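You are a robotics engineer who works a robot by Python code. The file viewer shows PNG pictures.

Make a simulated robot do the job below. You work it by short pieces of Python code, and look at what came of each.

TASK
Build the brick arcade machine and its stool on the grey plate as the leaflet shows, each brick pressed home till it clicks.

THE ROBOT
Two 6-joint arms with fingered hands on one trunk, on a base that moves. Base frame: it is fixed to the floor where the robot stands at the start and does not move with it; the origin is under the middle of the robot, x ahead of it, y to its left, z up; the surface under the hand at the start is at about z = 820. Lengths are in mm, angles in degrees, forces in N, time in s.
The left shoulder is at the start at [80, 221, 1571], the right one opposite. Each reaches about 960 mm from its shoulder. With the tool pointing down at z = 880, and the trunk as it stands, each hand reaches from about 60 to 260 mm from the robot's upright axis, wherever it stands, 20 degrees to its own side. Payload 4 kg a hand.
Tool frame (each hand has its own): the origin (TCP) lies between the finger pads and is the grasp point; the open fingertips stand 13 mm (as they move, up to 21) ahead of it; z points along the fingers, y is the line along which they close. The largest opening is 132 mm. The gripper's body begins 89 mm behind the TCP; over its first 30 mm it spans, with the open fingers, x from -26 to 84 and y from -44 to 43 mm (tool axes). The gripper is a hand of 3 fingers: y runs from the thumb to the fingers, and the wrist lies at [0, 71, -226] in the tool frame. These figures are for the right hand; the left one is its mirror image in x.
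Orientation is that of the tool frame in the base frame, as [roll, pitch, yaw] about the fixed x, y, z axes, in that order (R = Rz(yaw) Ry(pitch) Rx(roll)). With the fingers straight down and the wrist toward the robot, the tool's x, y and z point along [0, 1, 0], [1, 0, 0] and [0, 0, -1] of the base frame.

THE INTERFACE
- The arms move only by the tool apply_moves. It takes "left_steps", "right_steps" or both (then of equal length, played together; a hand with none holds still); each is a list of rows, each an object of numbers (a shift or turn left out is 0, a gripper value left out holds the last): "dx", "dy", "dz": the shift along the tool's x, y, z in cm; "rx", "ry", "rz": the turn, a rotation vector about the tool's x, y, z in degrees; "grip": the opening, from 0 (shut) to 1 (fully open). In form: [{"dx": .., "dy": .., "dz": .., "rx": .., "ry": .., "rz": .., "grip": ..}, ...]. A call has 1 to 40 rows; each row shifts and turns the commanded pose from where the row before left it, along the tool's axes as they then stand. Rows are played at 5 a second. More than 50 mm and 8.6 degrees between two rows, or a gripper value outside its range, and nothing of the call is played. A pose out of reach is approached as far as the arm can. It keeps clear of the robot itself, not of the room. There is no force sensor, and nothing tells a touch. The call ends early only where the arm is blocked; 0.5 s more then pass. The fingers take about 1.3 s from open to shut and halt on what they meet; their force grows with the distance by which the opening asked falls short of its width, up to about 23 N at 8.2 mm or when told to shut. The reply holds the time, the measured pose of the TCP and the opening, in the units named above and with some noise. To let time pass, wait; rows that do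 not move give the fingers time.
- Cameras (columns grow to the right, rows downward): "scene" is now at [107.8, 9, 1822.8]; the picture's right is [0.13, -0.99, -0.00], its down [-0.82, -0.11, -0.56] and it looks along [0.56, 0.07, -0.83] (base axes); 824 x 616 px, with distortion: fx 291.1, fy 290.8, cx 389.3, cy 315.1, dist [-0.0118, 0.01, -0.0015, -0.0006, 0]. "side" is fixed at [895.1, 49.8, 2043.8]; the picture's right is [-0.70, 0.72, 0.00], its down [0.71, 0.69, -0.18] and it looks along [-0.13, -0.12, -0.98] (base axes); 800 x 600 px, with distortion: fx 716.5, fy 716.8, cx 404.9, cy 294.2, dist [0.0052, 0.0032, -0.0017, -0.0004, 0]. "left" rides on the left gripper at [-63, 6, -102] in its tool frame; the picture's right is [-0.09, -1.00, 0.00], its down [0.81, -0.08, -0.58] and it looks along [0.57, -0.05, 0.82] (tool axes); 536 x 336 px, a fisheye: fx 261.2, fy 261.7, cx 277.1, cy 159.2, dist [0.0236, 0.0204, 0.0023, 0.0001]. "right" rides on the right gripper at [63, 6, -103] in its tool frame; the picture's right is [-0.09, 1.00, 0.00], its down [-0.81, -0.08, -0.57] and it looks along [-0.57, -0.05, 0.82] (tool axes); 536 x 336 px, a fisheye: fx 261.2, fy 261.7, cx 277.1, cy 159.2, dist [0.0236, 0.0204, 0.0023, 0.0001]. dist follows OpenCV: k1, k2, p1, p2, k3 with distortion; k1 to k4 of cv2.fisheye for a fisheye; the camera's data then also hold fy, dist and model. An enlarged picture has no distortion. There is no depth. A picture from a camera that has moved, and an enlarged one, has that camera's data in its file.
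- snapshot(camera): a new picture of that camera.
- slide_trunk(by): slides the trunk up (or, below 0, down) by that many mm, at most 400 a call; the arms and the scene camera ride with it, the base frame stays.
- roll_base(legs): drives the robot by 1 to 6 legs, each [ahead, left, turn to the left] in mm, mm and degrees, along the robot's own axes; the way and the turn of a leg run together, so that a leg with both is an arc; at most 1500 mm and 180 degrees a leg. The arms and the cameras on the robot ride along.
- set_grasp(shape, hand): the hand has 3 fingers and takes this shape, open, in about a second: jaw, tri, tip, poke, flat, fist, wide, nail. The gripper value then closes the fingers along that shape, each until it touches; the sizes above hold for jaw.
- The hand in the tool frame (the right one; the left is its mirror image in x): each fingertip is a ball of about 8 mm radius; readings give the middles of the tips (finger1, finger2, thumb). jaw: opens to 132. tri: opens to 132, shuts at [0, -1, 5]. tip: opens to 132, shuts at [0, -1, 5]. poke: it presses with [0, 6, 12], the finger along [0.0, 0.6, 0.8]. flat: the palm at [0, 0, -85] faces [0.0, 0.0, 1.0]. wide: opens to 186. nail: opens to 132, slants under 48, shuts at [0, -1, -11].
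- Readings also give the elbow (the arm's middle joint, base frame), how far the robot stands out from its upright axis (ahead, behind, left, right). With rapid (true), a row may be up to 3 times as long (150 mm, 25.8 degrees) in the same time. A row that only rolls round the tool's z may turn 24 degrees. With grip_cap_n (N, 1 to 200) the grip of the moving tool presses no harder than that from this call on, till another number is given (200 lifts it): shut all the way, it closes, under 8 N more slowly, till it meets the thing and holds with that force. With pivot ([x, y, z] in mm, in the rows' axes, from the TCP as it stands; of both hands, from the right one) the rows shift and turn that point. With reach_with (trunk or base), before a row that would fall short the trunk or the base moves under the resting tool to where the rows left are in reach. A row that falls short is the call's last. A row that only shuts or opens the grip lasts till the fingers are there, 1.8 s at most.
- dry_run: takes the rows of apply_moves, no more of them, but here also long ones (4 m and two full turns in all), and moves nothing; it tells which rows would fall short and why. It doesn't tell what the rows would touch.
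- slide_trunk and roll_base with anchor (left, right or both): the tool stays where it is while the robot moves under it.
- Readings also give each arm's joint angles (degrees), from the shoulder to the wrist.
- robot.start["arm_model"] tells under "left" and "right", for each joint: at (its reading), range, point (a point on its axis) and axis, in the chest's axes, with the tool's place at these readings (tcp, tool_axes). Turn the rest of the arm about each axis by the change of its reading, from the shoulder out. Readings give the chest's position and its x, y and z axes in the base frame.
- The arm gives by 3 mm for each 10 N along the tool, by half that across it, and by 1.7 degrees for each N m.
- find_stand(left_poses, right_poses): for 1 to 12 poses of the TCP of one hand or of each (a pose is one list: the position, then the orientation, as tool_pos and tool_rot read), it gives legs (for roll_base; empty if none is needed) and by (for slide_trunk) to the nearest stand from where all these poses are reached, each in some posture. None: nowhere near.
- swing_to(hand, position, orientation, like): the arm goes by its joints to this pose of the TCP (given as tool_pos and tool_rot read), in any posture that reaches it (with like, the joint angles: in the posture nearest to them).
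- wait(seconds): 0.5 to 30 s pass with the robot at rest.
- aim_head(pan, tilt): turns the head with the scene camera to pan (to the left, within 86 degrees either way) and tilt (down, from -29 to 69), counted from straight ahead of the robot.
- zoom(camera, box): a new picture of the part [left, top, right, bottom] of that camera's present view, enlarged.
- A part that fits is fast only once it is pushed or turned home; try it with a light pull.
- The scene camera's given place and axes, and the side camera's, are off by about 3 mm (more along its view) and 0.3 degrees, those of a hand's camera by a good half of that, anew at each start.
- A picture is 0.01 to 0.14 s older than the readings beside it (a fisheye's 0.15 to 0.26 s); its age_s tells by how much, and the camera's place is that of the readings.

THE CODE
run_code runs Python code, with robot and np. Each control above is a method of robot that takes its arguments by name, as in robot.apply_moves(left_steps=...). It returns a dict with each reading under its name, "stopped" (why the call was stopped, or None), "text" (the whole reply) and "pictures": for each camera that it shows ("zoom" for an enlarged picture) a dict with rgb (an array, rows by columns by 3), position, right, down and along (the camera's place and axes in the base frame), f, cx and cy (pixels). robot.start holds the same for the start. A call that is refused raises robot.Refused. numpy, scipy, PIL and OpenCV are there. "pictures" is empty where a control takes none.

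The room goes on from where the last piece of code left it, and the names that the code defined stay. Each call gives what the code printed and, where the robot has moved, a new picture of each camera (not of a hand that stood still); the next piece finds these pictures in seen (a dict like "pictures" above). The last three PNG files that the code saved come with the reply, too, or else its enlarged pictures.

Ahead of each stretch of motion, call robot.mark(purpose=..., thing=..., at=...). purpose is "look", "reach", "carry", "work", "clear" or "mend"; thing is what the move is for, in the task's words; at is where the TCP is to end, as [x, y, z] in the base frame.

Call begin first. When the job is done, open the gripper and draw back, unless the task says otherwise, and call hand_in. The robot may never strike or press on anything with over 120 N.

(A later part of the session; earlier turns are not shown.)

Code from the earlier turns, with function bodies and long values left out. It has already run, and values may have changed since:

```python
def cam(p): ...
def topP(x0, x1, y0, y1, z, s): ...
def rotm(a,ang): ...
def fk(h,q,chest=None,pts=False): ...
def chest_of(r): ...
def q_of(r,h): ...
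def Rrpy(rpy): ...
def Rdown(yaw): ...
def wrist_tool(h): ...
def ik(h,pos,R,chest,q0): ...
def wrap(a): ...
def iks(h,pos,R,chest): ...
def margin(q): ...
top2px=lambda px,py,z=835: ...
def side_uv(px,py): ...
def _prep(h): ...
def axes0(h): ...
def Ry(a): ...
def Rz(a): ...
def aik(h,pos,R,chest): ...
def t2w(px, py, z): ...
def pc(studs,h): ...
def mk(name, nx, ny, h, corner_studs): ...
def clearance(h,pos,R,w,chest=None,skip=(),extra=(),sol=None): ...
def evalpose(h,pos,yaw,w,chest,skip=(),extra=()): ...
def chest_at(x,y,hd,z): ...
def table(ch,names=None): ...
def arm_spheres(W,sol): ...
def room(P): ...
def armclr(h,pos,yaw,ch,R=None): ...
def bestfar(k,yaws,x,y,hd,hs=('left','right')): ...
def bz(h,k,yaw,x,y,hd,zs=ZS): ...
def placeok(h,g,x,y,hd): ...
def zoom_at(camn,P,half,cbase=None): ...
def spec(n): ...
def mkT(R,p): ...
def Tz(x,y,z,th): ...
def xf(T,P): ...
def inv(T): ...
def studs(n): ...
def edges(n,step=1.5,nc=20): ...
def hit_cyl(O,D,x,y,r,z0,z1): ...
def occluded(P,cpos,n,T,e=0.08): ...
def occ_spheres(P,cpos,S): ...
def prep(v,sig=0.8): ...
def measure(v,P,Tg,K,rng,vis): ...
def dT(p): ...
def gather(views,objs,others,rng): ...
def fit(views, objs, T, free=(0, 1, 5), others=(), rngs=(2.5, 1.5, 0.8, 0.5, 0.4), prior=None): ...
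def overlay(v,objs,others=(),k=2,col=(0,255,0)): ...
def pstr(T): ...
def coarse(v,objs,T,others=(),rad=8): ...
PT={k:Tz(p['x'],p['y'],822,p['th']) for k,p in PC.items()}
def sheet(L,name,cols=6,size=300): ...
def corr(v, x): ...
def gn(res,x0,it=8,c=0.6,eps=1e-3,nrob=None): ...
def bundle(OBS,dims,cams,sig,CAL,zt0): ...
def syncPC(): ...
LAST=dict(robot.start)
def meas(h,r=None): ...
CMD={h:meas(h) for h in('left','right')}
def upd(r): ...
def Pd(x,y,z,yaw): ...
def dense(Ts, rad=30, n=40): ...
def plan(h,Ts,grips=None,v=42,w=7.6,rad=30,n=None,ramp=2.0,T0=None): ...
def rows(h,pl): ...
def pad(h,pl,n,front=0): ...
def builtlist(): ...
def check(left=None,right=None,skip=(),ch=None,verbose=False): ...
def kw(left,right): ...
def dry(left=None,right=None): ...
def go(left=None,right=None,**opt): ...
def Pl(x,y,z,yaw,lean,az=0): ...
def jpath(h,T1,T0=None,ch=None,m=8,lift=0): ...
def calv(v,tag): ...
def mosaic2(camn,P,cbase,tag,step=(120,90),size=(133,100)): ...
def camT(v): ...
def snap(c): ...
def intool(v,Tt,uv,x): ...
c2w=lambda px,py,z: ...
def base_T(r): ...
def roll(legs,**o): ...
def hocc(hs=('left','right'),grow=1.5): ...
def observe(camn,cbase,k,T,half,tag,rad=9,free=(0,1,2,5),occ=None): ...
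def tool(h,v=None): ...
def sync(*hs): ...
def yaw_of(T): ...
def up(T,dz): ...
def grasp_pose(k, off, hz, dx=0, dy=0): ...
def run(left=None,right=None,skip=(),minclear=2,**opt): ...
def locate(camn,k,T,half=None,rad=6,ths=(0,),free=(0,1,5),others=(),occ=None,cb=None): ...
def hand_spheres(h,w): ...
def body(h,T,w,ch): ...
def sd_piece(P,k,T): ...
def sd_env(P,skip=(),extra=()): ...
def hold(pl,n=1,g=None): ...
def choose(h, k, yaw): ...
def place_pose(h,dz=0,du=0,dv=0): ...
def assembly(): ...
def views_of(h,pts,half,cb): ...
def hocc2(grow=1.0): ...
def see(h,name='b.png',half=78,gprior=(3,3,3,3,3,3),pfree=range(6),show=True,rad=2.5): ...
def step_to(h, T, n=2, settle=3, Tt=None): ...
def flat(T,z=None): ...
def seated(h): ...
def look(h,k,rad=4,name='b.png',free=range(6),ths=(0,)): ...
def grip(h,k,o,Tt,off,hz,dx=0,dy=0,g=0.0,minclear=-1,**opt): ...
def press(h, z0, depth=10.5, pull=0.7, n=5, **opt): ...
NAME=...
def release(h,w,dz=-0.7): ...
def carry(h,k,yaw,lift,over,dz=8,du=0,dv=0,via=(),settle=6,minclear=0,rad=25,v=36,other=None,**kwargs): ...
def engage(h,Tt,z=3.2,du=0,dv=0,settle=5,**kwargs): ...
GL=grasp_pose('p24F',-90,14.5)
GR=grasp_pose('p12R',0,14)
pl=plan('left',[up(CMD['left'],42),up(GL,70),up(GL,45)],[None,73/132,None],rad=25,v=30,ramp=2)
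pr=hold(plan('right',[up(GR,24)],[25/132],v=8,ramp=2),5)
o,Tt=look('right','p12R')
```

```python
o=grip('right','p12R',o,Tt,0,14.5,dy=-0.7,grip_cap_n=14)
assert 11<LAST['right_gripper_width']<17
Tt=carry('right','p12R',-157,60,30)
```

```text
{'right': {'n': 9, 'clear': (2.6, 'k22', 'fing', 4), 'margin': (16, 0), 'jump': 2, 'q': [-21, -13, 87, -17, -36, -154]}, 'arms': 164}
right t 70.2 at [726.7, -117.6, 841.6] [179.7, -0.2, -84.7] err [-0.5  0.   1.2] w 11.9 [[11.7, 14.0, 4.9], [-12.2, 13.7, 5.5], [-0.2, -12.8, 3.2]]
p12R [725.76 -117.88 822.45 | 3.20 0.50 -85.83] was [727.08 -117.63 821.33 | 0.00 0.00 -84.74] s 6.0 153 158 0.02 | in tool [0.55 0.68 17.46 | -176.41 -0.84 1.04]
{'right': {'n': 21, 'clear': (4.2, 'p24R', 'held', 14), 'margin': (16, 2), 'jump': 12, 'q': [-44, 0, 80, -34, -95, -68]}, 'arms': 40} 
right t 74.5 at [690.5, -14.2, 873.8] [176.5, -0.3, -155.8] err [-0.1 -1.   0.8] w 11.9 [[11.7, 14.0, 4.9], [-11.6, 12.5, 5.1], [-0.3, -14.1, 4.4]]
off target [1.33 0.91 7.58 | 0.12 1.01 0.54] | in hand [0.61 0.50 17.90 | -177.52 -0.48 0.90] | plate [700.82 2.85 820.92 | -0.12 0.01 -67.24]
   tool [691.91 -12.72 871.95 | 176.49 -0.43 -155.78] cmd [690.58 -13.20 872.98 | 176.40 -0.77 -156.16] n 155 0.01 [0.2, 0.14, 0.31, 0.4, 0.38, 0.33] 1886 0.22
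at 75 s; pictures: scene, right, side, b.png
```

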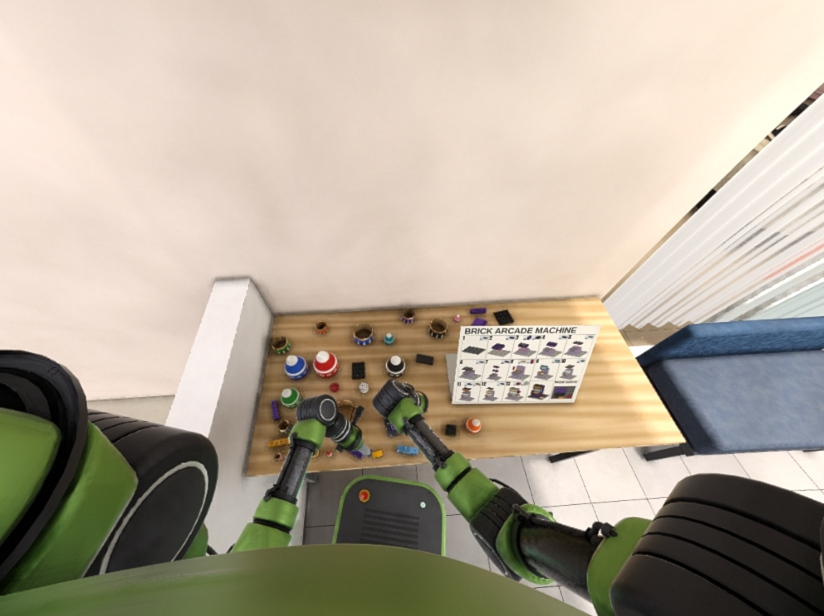

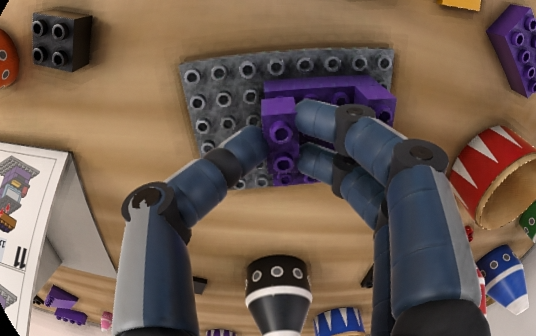

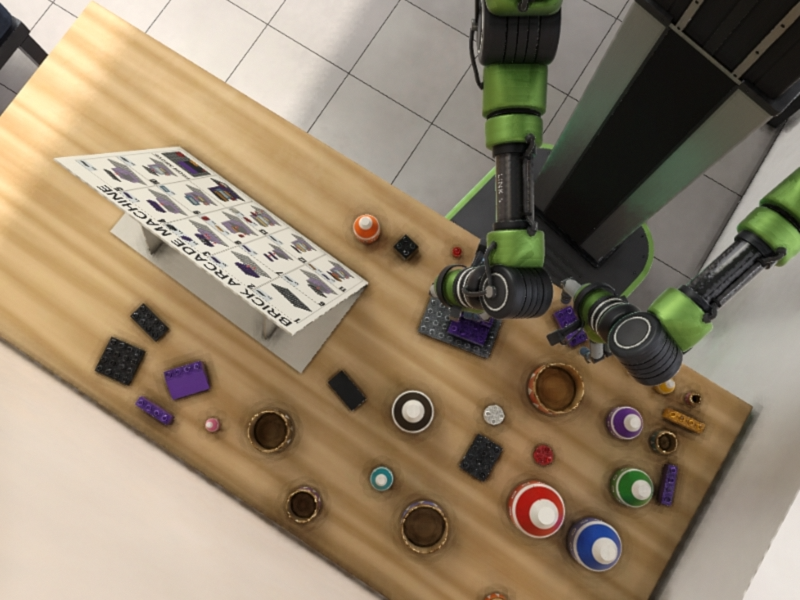

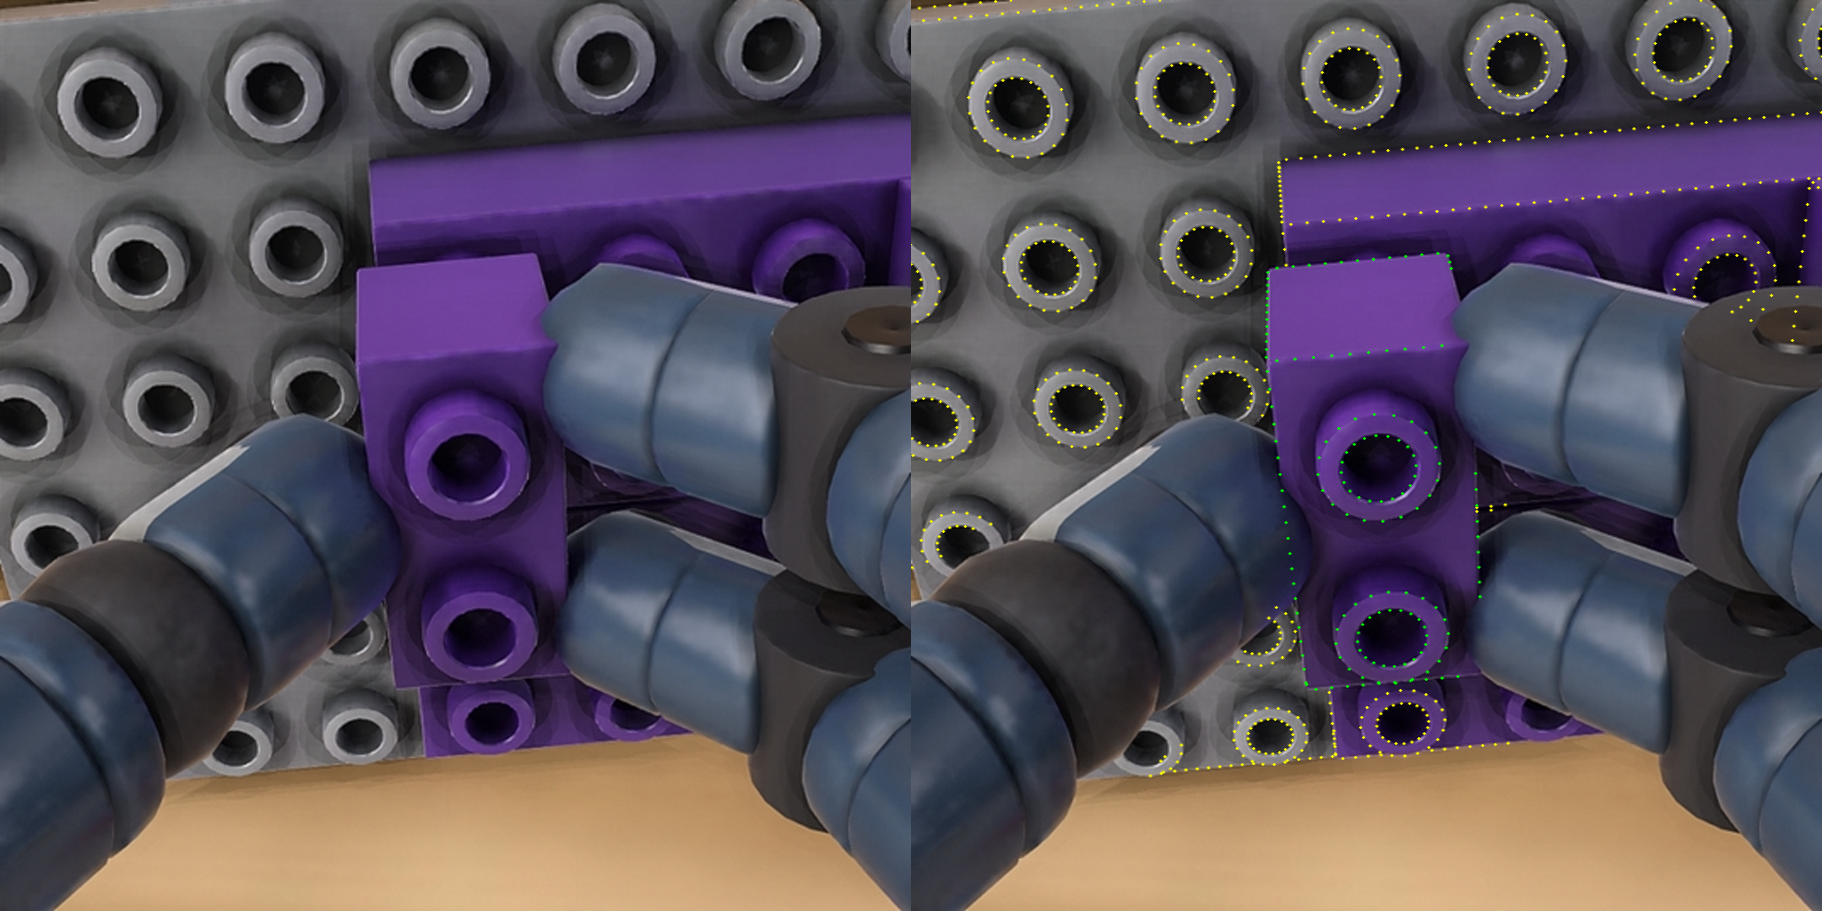

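```python
Tt=engage('right',Tt,z=2.8)
```

```text
right t 76.4 at [689.9, -14.0, 869.2] [177.5, -0.6, -156.6] err [-0.6 -2.4  2. ] w 11.8 [[11.7, 14.0, 4.9], [-11.6, 12.5, 5.1], [-0.3, -14.1, 4.4]]
off target [0.01 -0.05 3.36 | -0.05 0.24 -0.29] | in hand [0.58 0.50 17.69 | -177.62 -0.61 0.89] | plate [701.31 1.81 821.98 | 0.02 -0.03 -67.31]
   tool [690.79 -12.65 868.58 | 177.40 -0.60 -156.68] cmd [690.45 -11.56 867.20 | 177.50 -0.56 -156.32] n 152 0.0 [0.21, 0.17, 0.33, 0.46, 0.36, 0.35] 1848 0.21
at 76 s; pictures: scene, right, side, b.png
```

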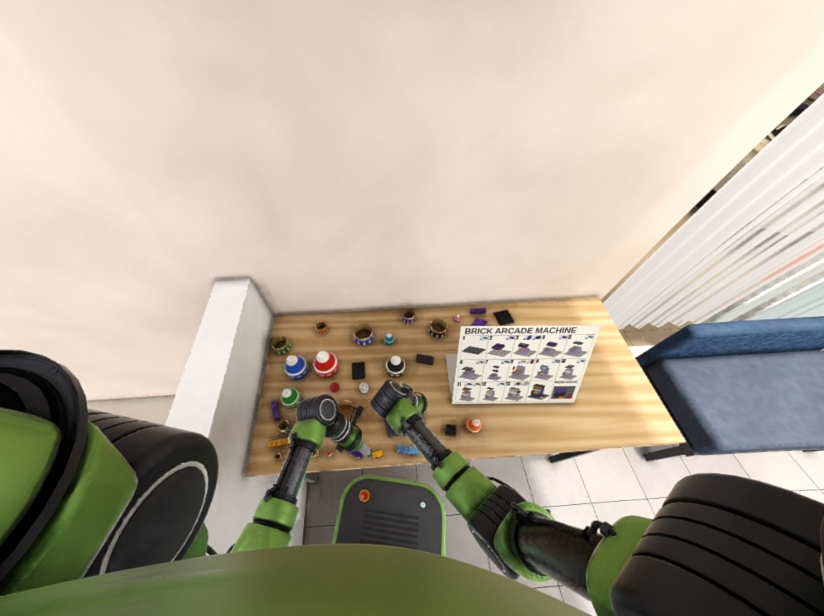

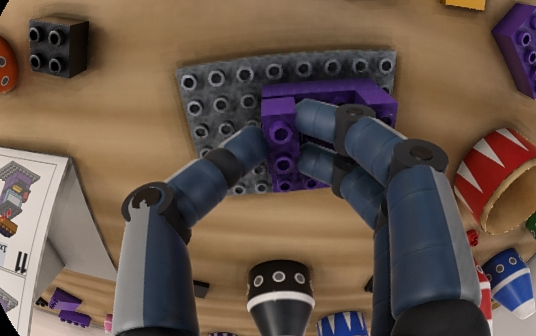

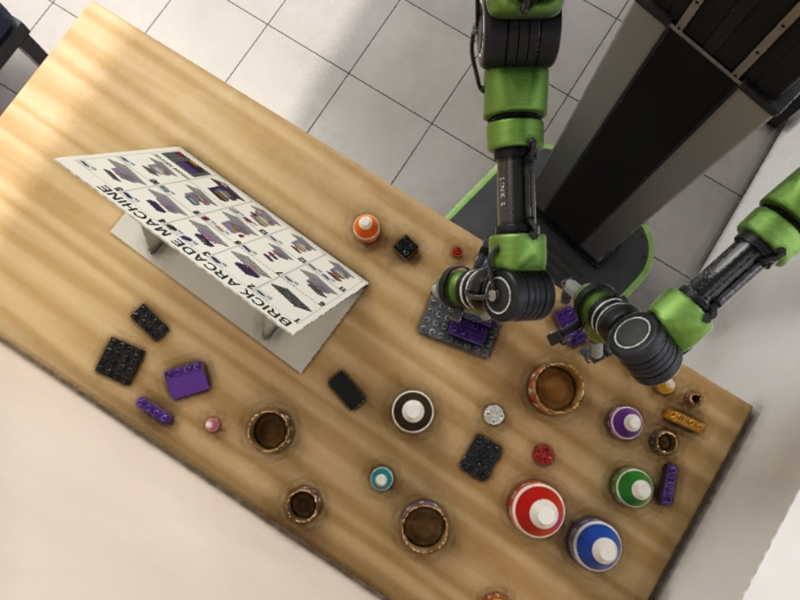

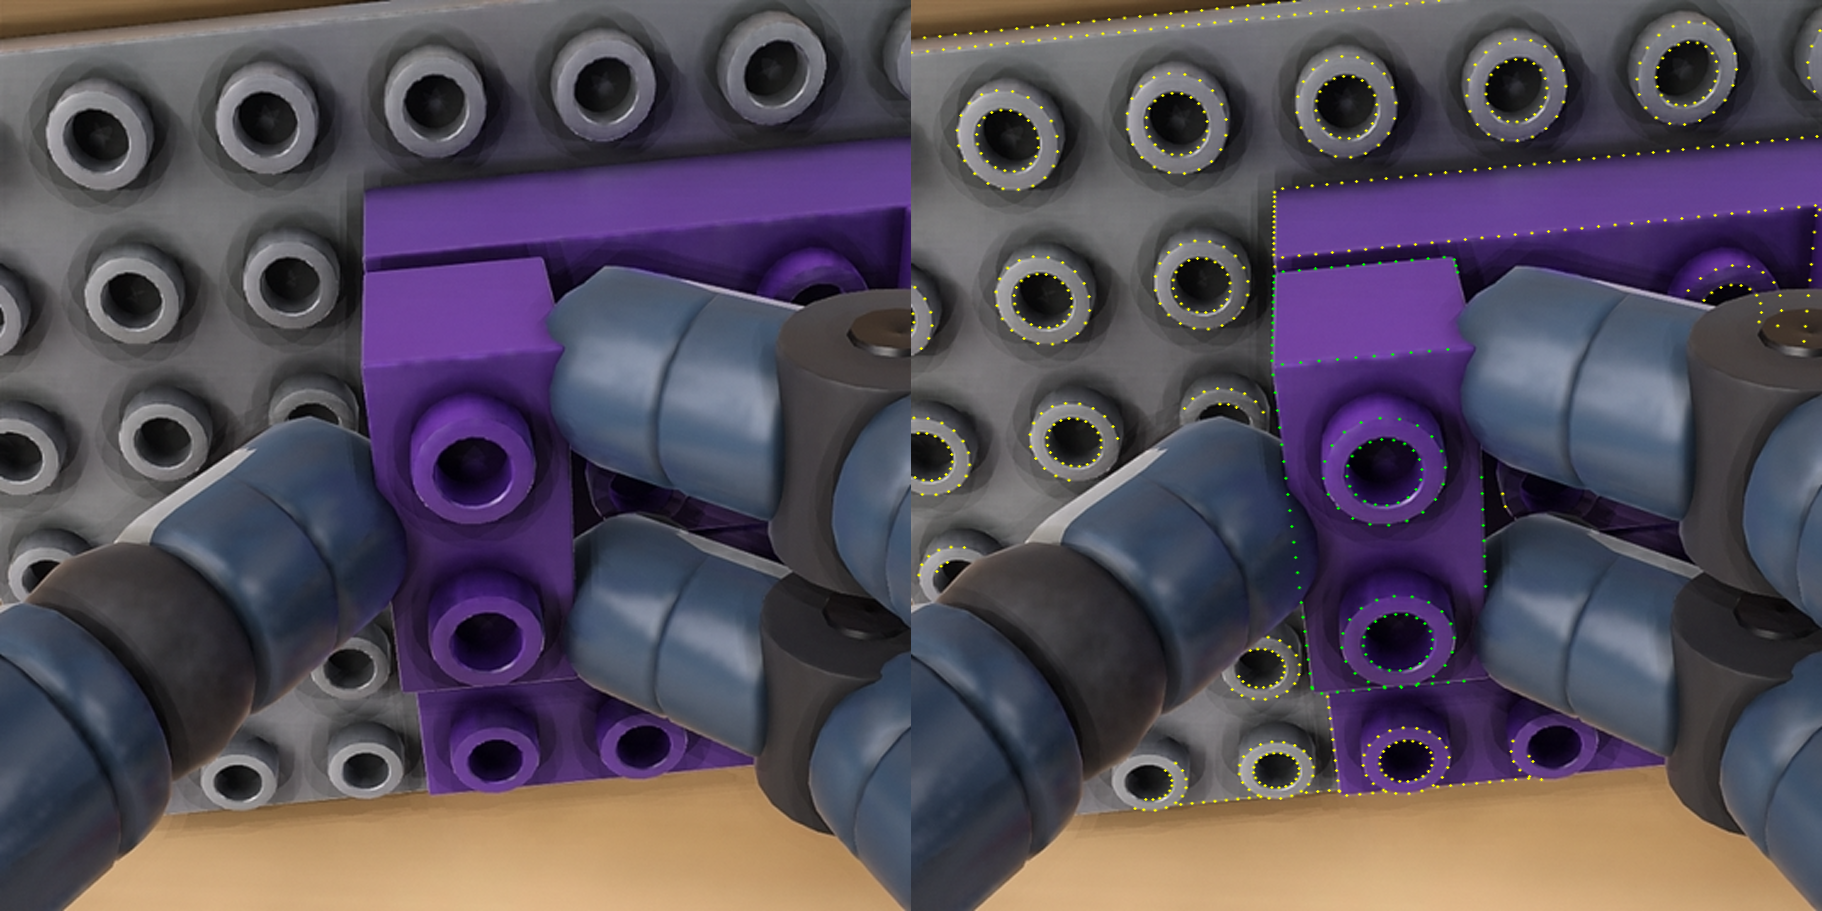

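```python
r=press('right',2.8,depth=6,n=4,pull=0.4)
Tt=see('right',rad=3.5)
```

```text
right t 79.3 at [689.6, -13.4, 866.4] [177.5, -0.9, -156.6] err [-0.9 -1.8  1.6] w 11.2 [[11.7, 14.0, 4.9], [-11.6, 12.5, 5.1], [-0.3, -14.1, 4.4]]
off target [-0.01 0.10 -0.07 | 0.05 -0.35 -0.21] | in hand [0.69 0.18 17.98 | -177.05 0.10 0.92] | plate [700.42 1.56 821.72 | -0.98 -0.09 -67.40]
   tool [690.44 -12.23 865.48 | 177.48 -0.78 -156.70] cmd [690.45 -11.56 864.80 | 177.50 -0.56 -156.32] n 153 0.01 [0.23, 0.17, 0.36, 0.45, 0.41, 0.34] 1792 0.21
at 79 s; pictures: scene, side, b.png
```

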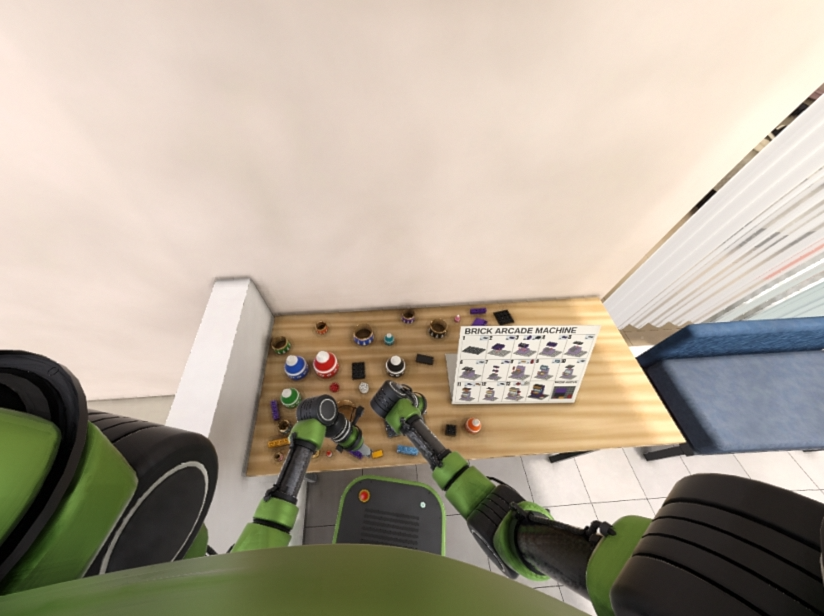

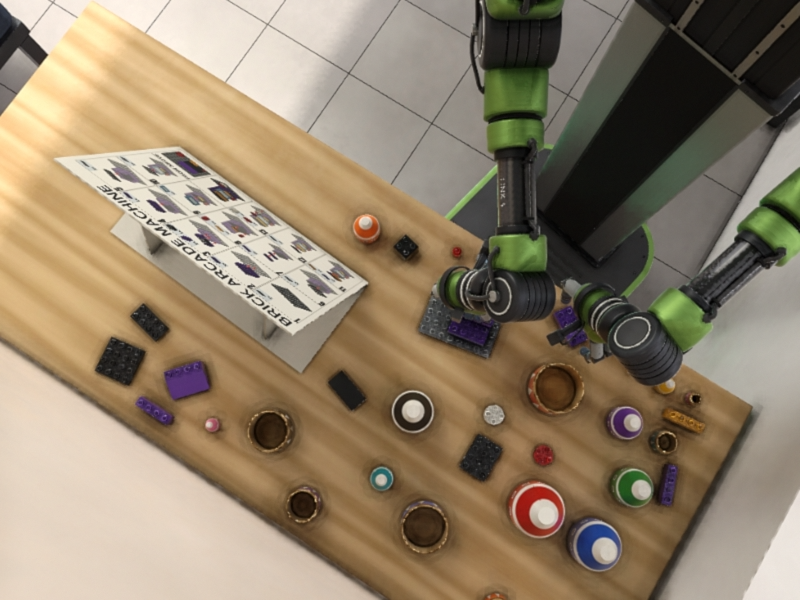

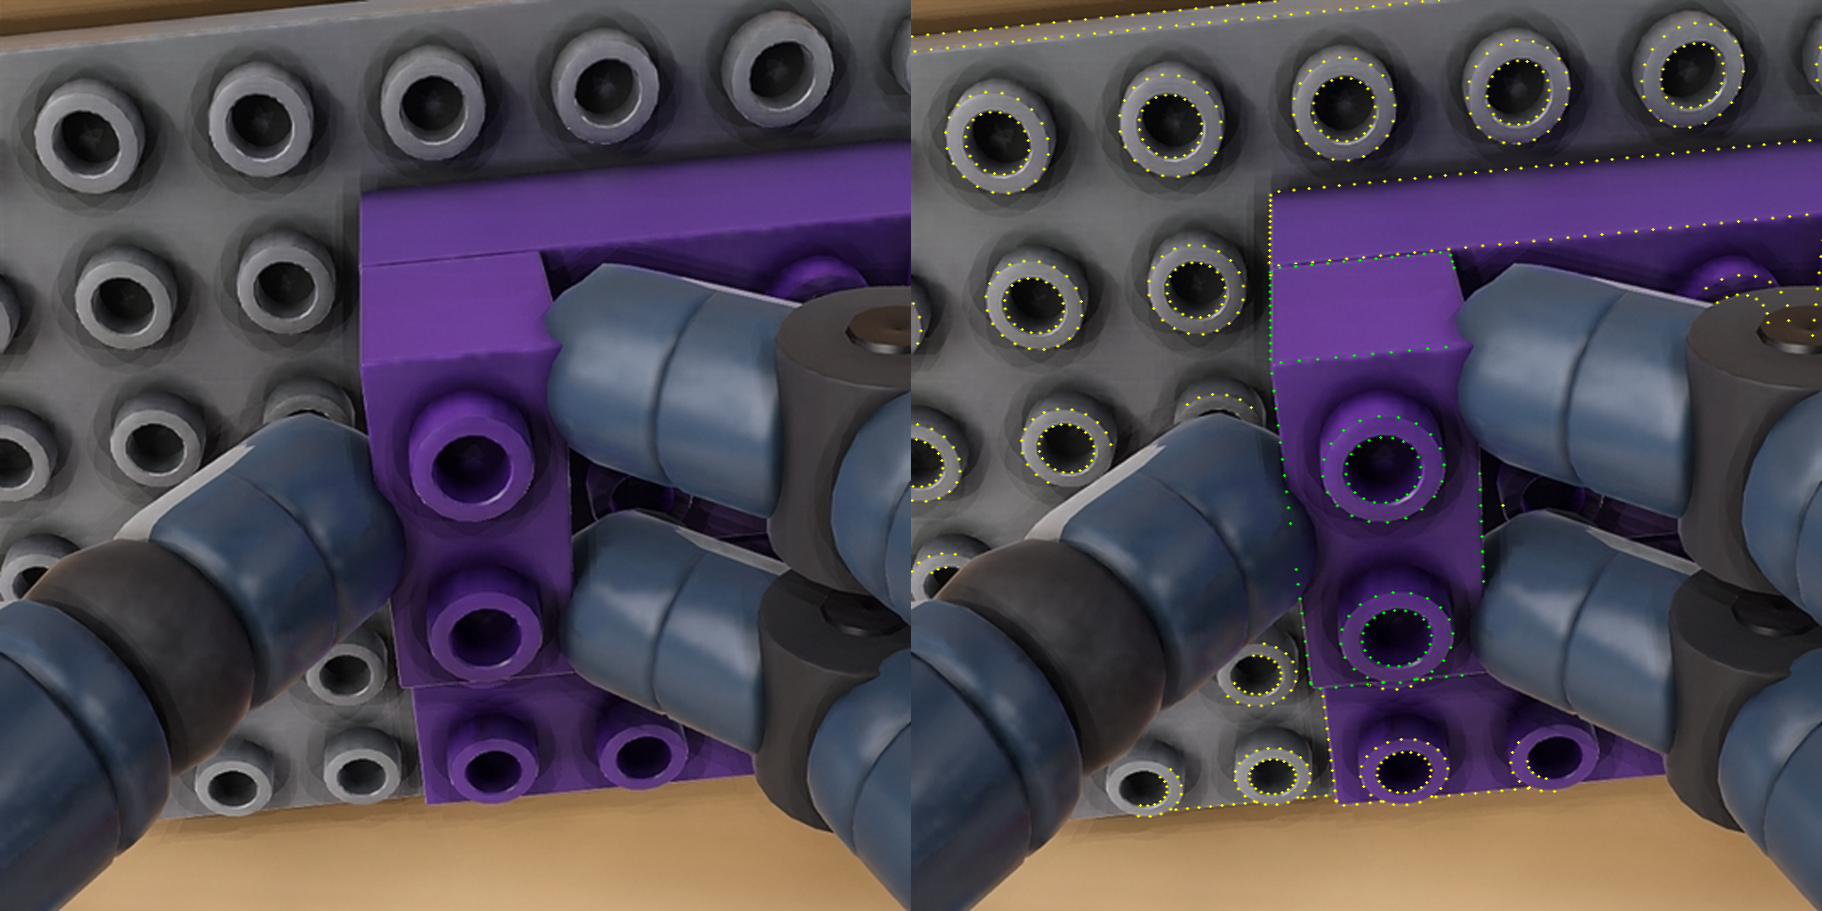

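```python
release('right',24,dz=-1.0)
def approach(h,k,off,w,hz=14.5,lift=45,over=62,stop=24,via=(),other=None,settle=5,minclear=1,rad=25,v=34,dx=0,dy=0,**kwargs):
    G=grasp_pose(k,off,hz,dx,dy); print('at grasp',check(**{h:[(G,w/132)]},skip=(k,))[h])
    W=([up(CMD[h],lift)] if lift else [])+list(via)+[up(G,over),up(G,stop)]; gs=[None]*(len(W)-2)+[w/132,None]
    a={h:hold(plan(h,W,gs,rad=rad,v=v,ramp=2.5),settle)}
    if other: a['left' if h=='right' else 'right']=other
    robot.mark(purpose='reach',thing=NAME[k],at=G[:3,3].round().tolist())
    r=run(**a,minclear=minclear); return look(h,k,**kwargs)
o,Tt=approach('right','k22',0,42,lift=45,over=66)
```

```text
right t 80.6 at [689.5, -13.1, 866.0] [177.4, -0.6, -156.7] err [-1.  -1.5  2.2] w 23.9 [[11.4, 20.2, 4.7], [-12.2, 20.0, 5.3], [0.3, -21.7, 4.2]]
at grasp {'n': 1, 'clear': (35.5, 'doll2', 'fing', 0), 'margin': (26, 0), 'jump': 0, 'q': [-19, -21, 93, -22, -35, -146]}
{'right': {'n': 19, 'clear': (3.5, 'p12R', 'fing', 0), 'margin': (17, 1), 'jump': 12, 'q': [-19, -23, 98, -20, -39, -149]}, 'arms': 34} 
right t 84.5 at [676.5, -157.0, 866.5] [-179.9, 0.2, -91.0] err [-2.  -3.1  1.4] w 40.5 [[12.3, 29.8, 6.1], [-12.7, 29.5, 6.5], [0.3, -30.0, 4.3]]
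k22 [679.48 -154.95 820.53 | -0.06 -0.38 -90.77] was [679.08 -153.94 822.00 | 0.00 0.00 -90.88] s 7.2 292 292 0.02 | in tool [-0.96 -2.67 45.30 | 179.91 0.67 -0.23]
at 85 s; pictures: scene, right, side, b.png
```

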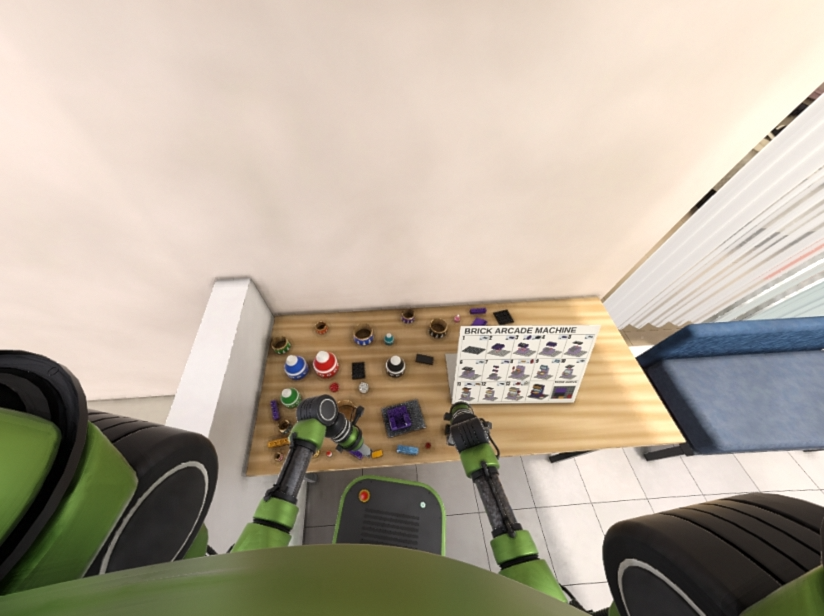

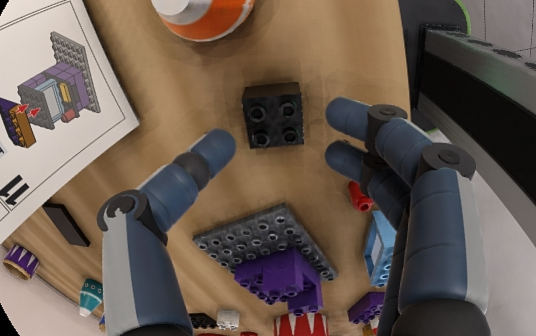

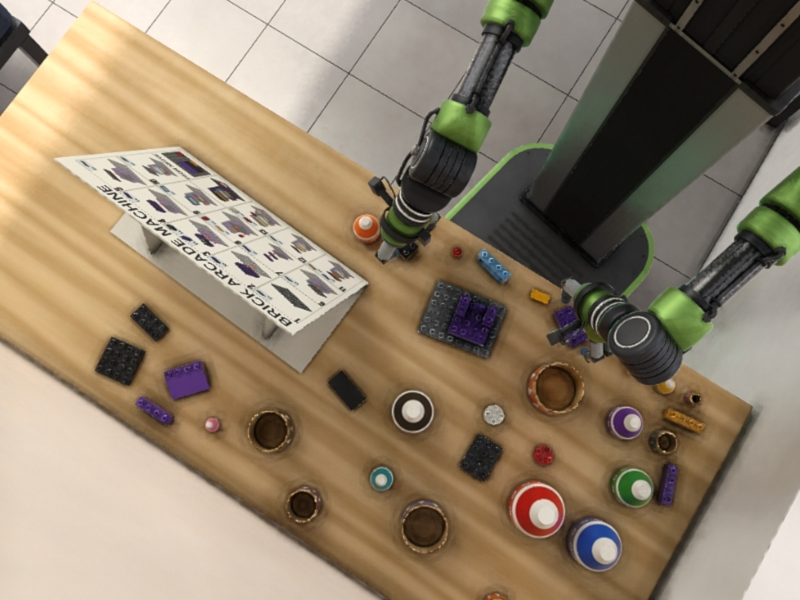

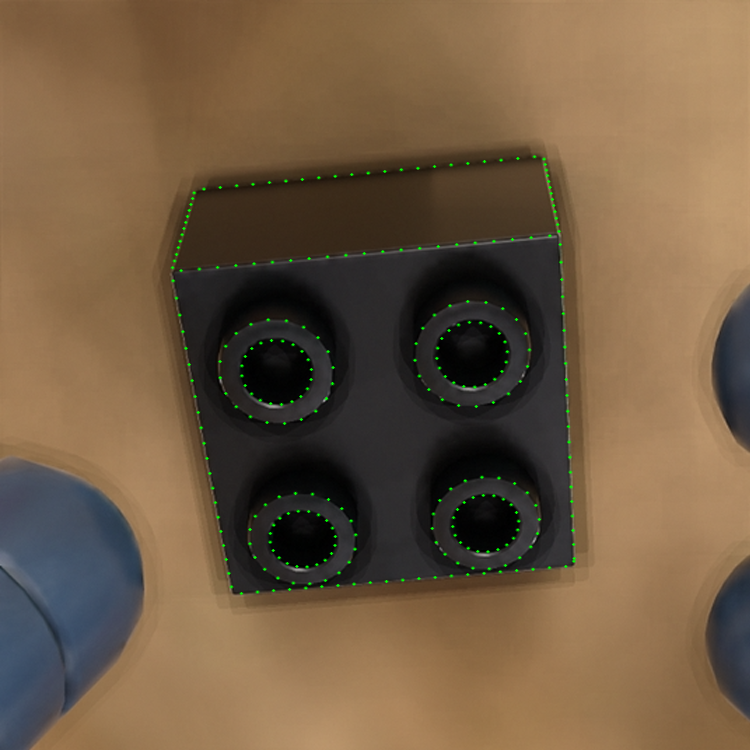

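```python
o=grip('right','k22',o,Tt,0,15,dy=-0.7,grip_cap_n=20)
assert 24<LAST['right_gripper_width']<33
Tt=carry('right','k22',-67,62,18,dz=24.5)
```

```text
{'right': {'n': 9, 'clear': (34.4, 'doll2', 'fing', 1), 'margin': (22, 0), 'jump': 2, 'q': [-18, -21, 93, -21, -35, -148]}, 'arms': 184}
right t 87.2 at [678.1, -154.7, 841.9] [-179.9, -0.2, -91.1] err [-1.5  0.3  1.8] w 27.5 [[11.6, 21.9, 4.4], [-11.4, 20.9, 4.9], [0.1, -20.8, 3.8]]
k22 [679.20 -154.86 822.90 | 0.89 -0.43 -91.21] was [679.48 -154.95 820.53 | 0.00 0.00 -90.77] s 6.3 262 263 0.04 | in tool [0.62 0.12 18.98 | -179.13 0.23 0.20]
{'right': {'n': 16, 'clear': (5.7, 'p12L', 'held', 9), 'margin': (18, 7), 'jump': 6, 'q': [-43, -12, 95, -18, -47, -151]}, 'arms': 51} 
right t 90.5 at [679.8, 10.5, 890.5] [179.2, 0.5, -67.2] err [ 0.1 -0.4 -0.6] w 27.5 [[11.6, 21.9, 4.4], [-11.4, 20.9, 4.9], [0.1, -20.8, 3.8]]
off target [-0.88 0.63 24.22 | 0.53 0.24 0.26] | in hand [0.73 -0.03 18.85 | -178.63 0.24 0.15] | plate [700.88 1.65 821.46 | -0.05 -0.00 -67.52]
   tool [680.27 12.02 890.14 | 179.12 0.47 -67.12] cmd [679.66 10.85 891.08 | 179.13 0.23 -67.20] n 257 0.01 [0.17, 0.15, 0.22, 0.44, 0.23, 0.27] 2168 0.18
at 91 s; pictures: scene, right, side, b.png
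```

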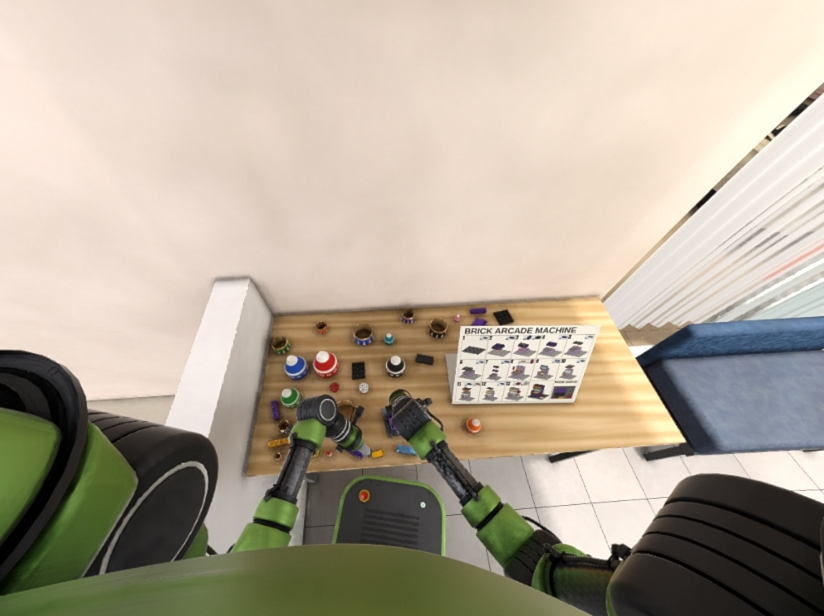

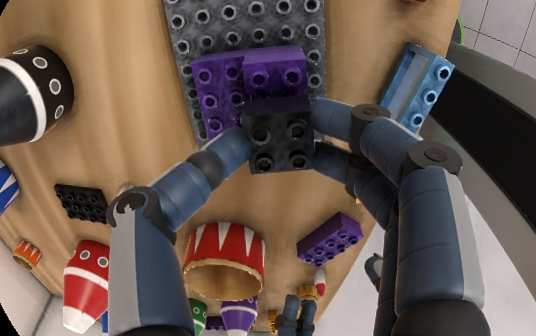

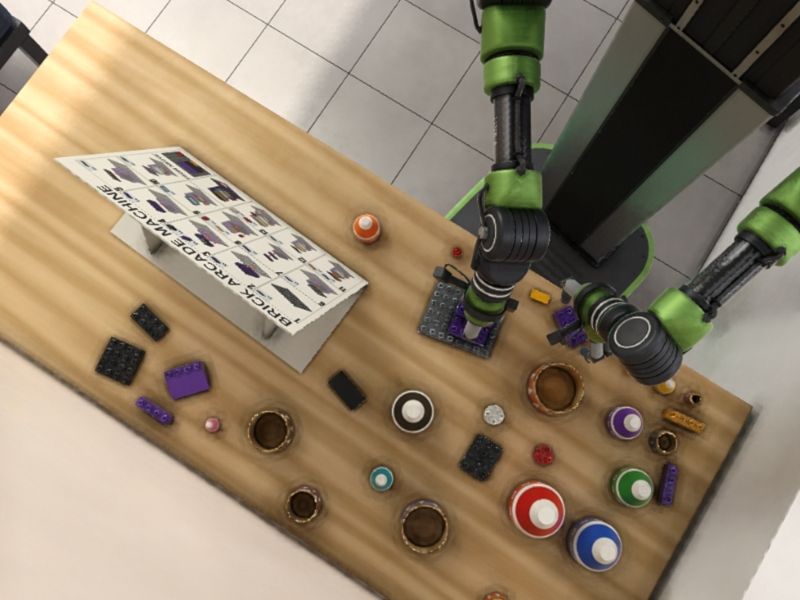

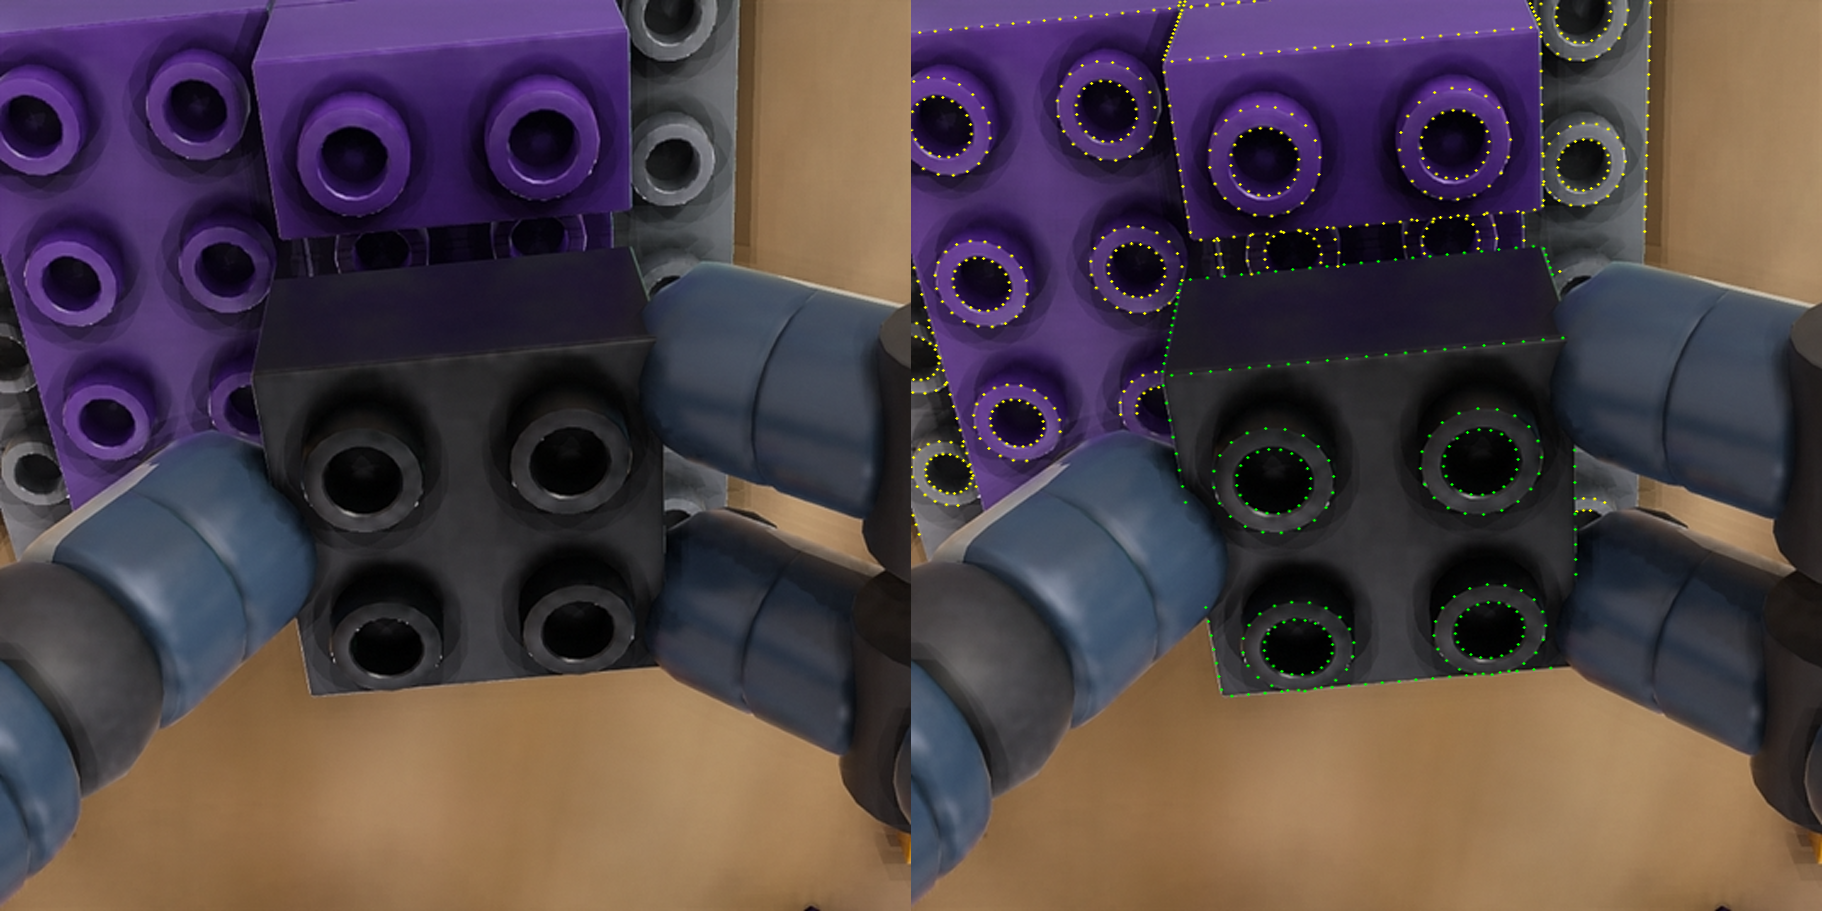

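```python
CMD['right']=Tt
r=go(right=hold(plan('right',[place_pose('right',21.5),place_pose('right',17)],n=6,ramp=1,rad=0.5),4))
Tt=see('right')
```

```text
right t 92.6 at [678.9, 9.5, 882.5] [178.5, 0.1, -67.1] err [-1.3 -1.6 -0.4] w 27.4 [[11.6, 21.9, 4.4], [-11.9, 19.6, 4.9], [0.1, -20.8, 3.8]]
off target [-0.24 -0.37 16.76 | -0.23 0.80 0.19] | in hand [0.28 -0.19 19.01 | -178.74 -0.70 0.16] | plate [701.51 0.03 822.26 | -0.04 -0.06 -67.56]
   tool [680.38 9.20 883.63 | 178.47 0.05 -67.19] cmd [680.16 11.10 882.92 | 178.58 0.23 -67.38] n 260 0.02 [0.21, 0.16, 0.24, 0.47, 0.31, 0.34] 2145 0.19
at 93 s; pictures: scene, right, side, b.png
```

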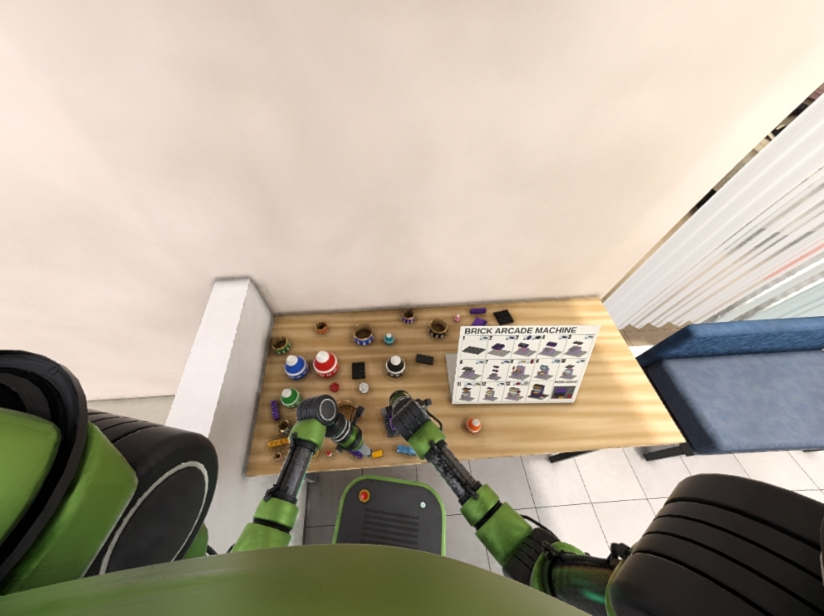

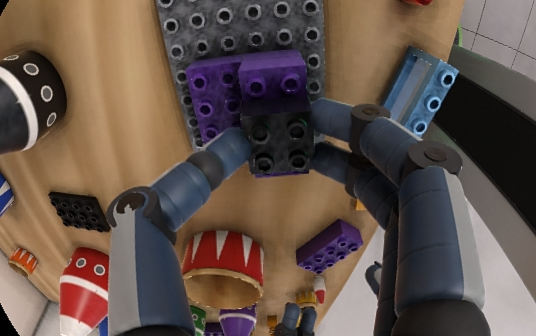

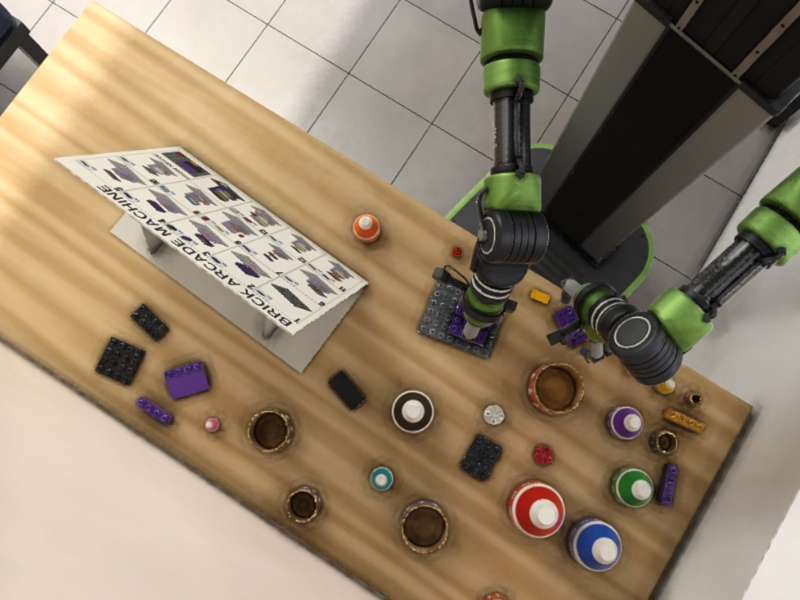

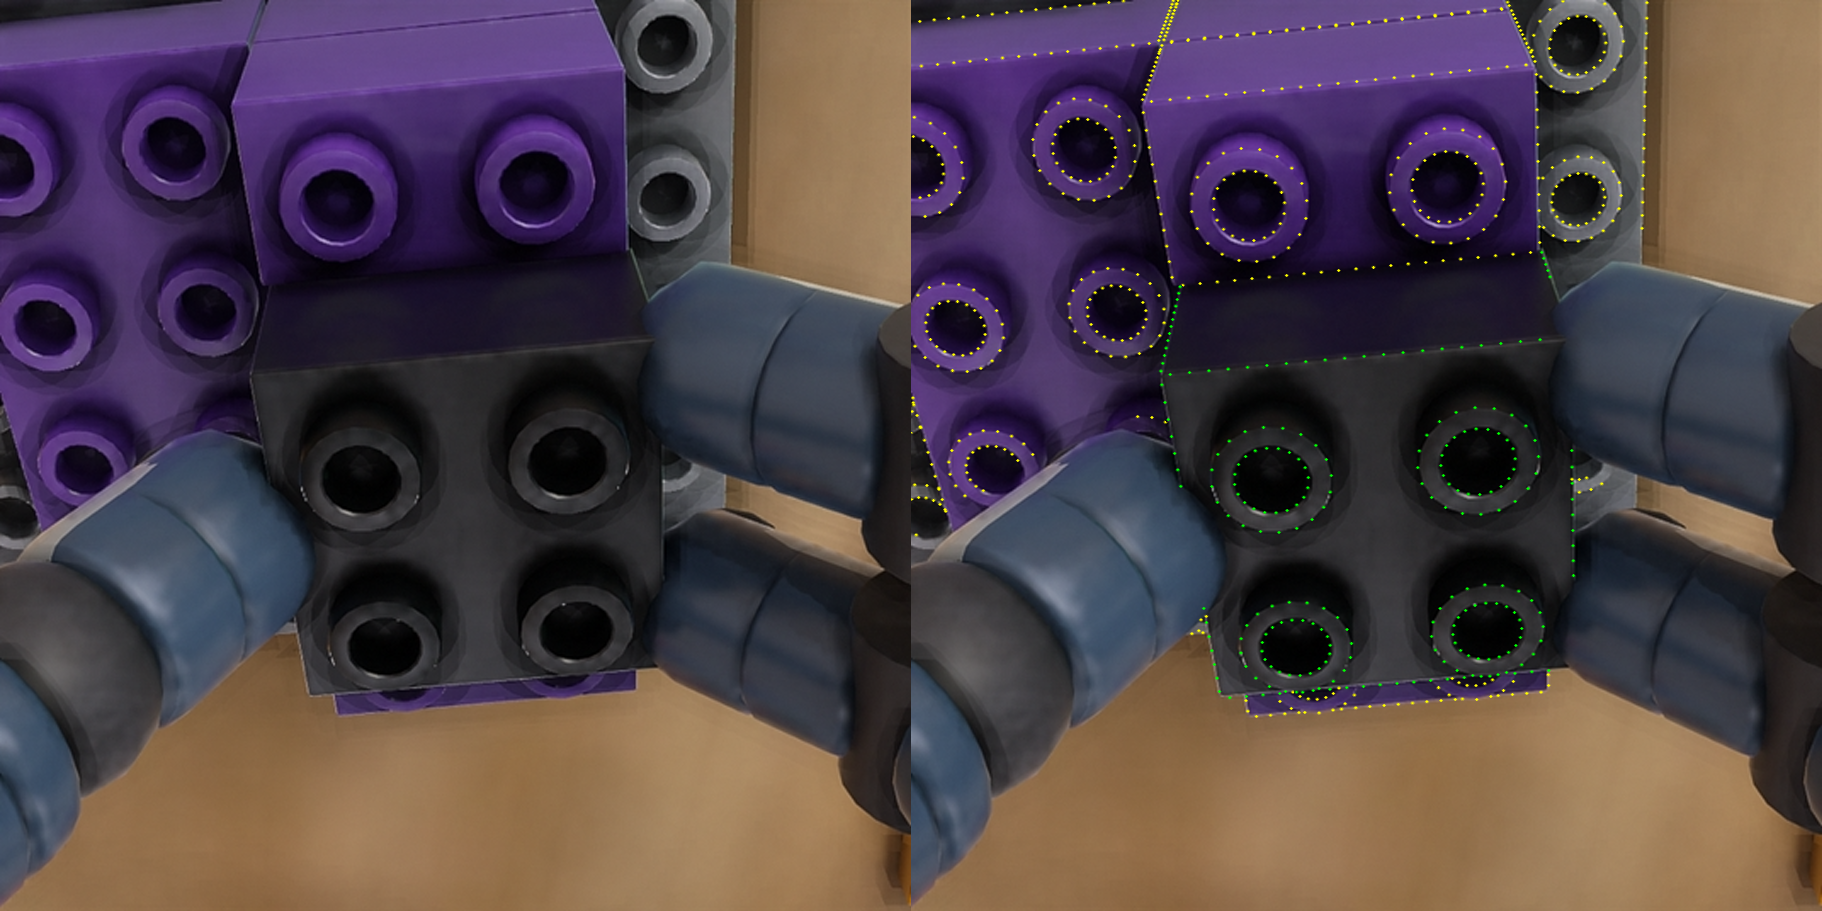

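```python
CMD['right']=Tt
T1=Tt.copy(); T1[:3,3]+=PT['plate'][:3,:3]@[0.1,0.37,-13.9]
r=go(right=hold(plan('right',[T1],n=5,ramp=1.5),4))
Tt=see('right')
```

```text
right t 94.5 at [679.4, 10.1, 869.8] [178.5, 0.1, -67.1] err [-1.4  0.9  0.1] w 27.4 [[11.6, 21.9, 4.4], [-11.9, 19.6, 4.9], [0.1, -20.8, 3.8]]
off target [-0.05 0.11 3.69 | -0.03 0.41 -0.08] | in hand [0.71 -0.24 18.51 | -178.61 -0.29 0.41] | plate [700.17 0.53 821.95 | -0.01 0.03 -67.49]
   tool [679.31 9.95 869.77 | 178.57 0.17 -67.15] cmd [680.76 9.23 869.73 | 178.47 0.05 -67.19] n 256 0.01 [0.24, 0.18, 0.27, 0.5, 0.31, 0.25] 2187 0.22
at 95 s; pictures: scene, right, side, b.png
```

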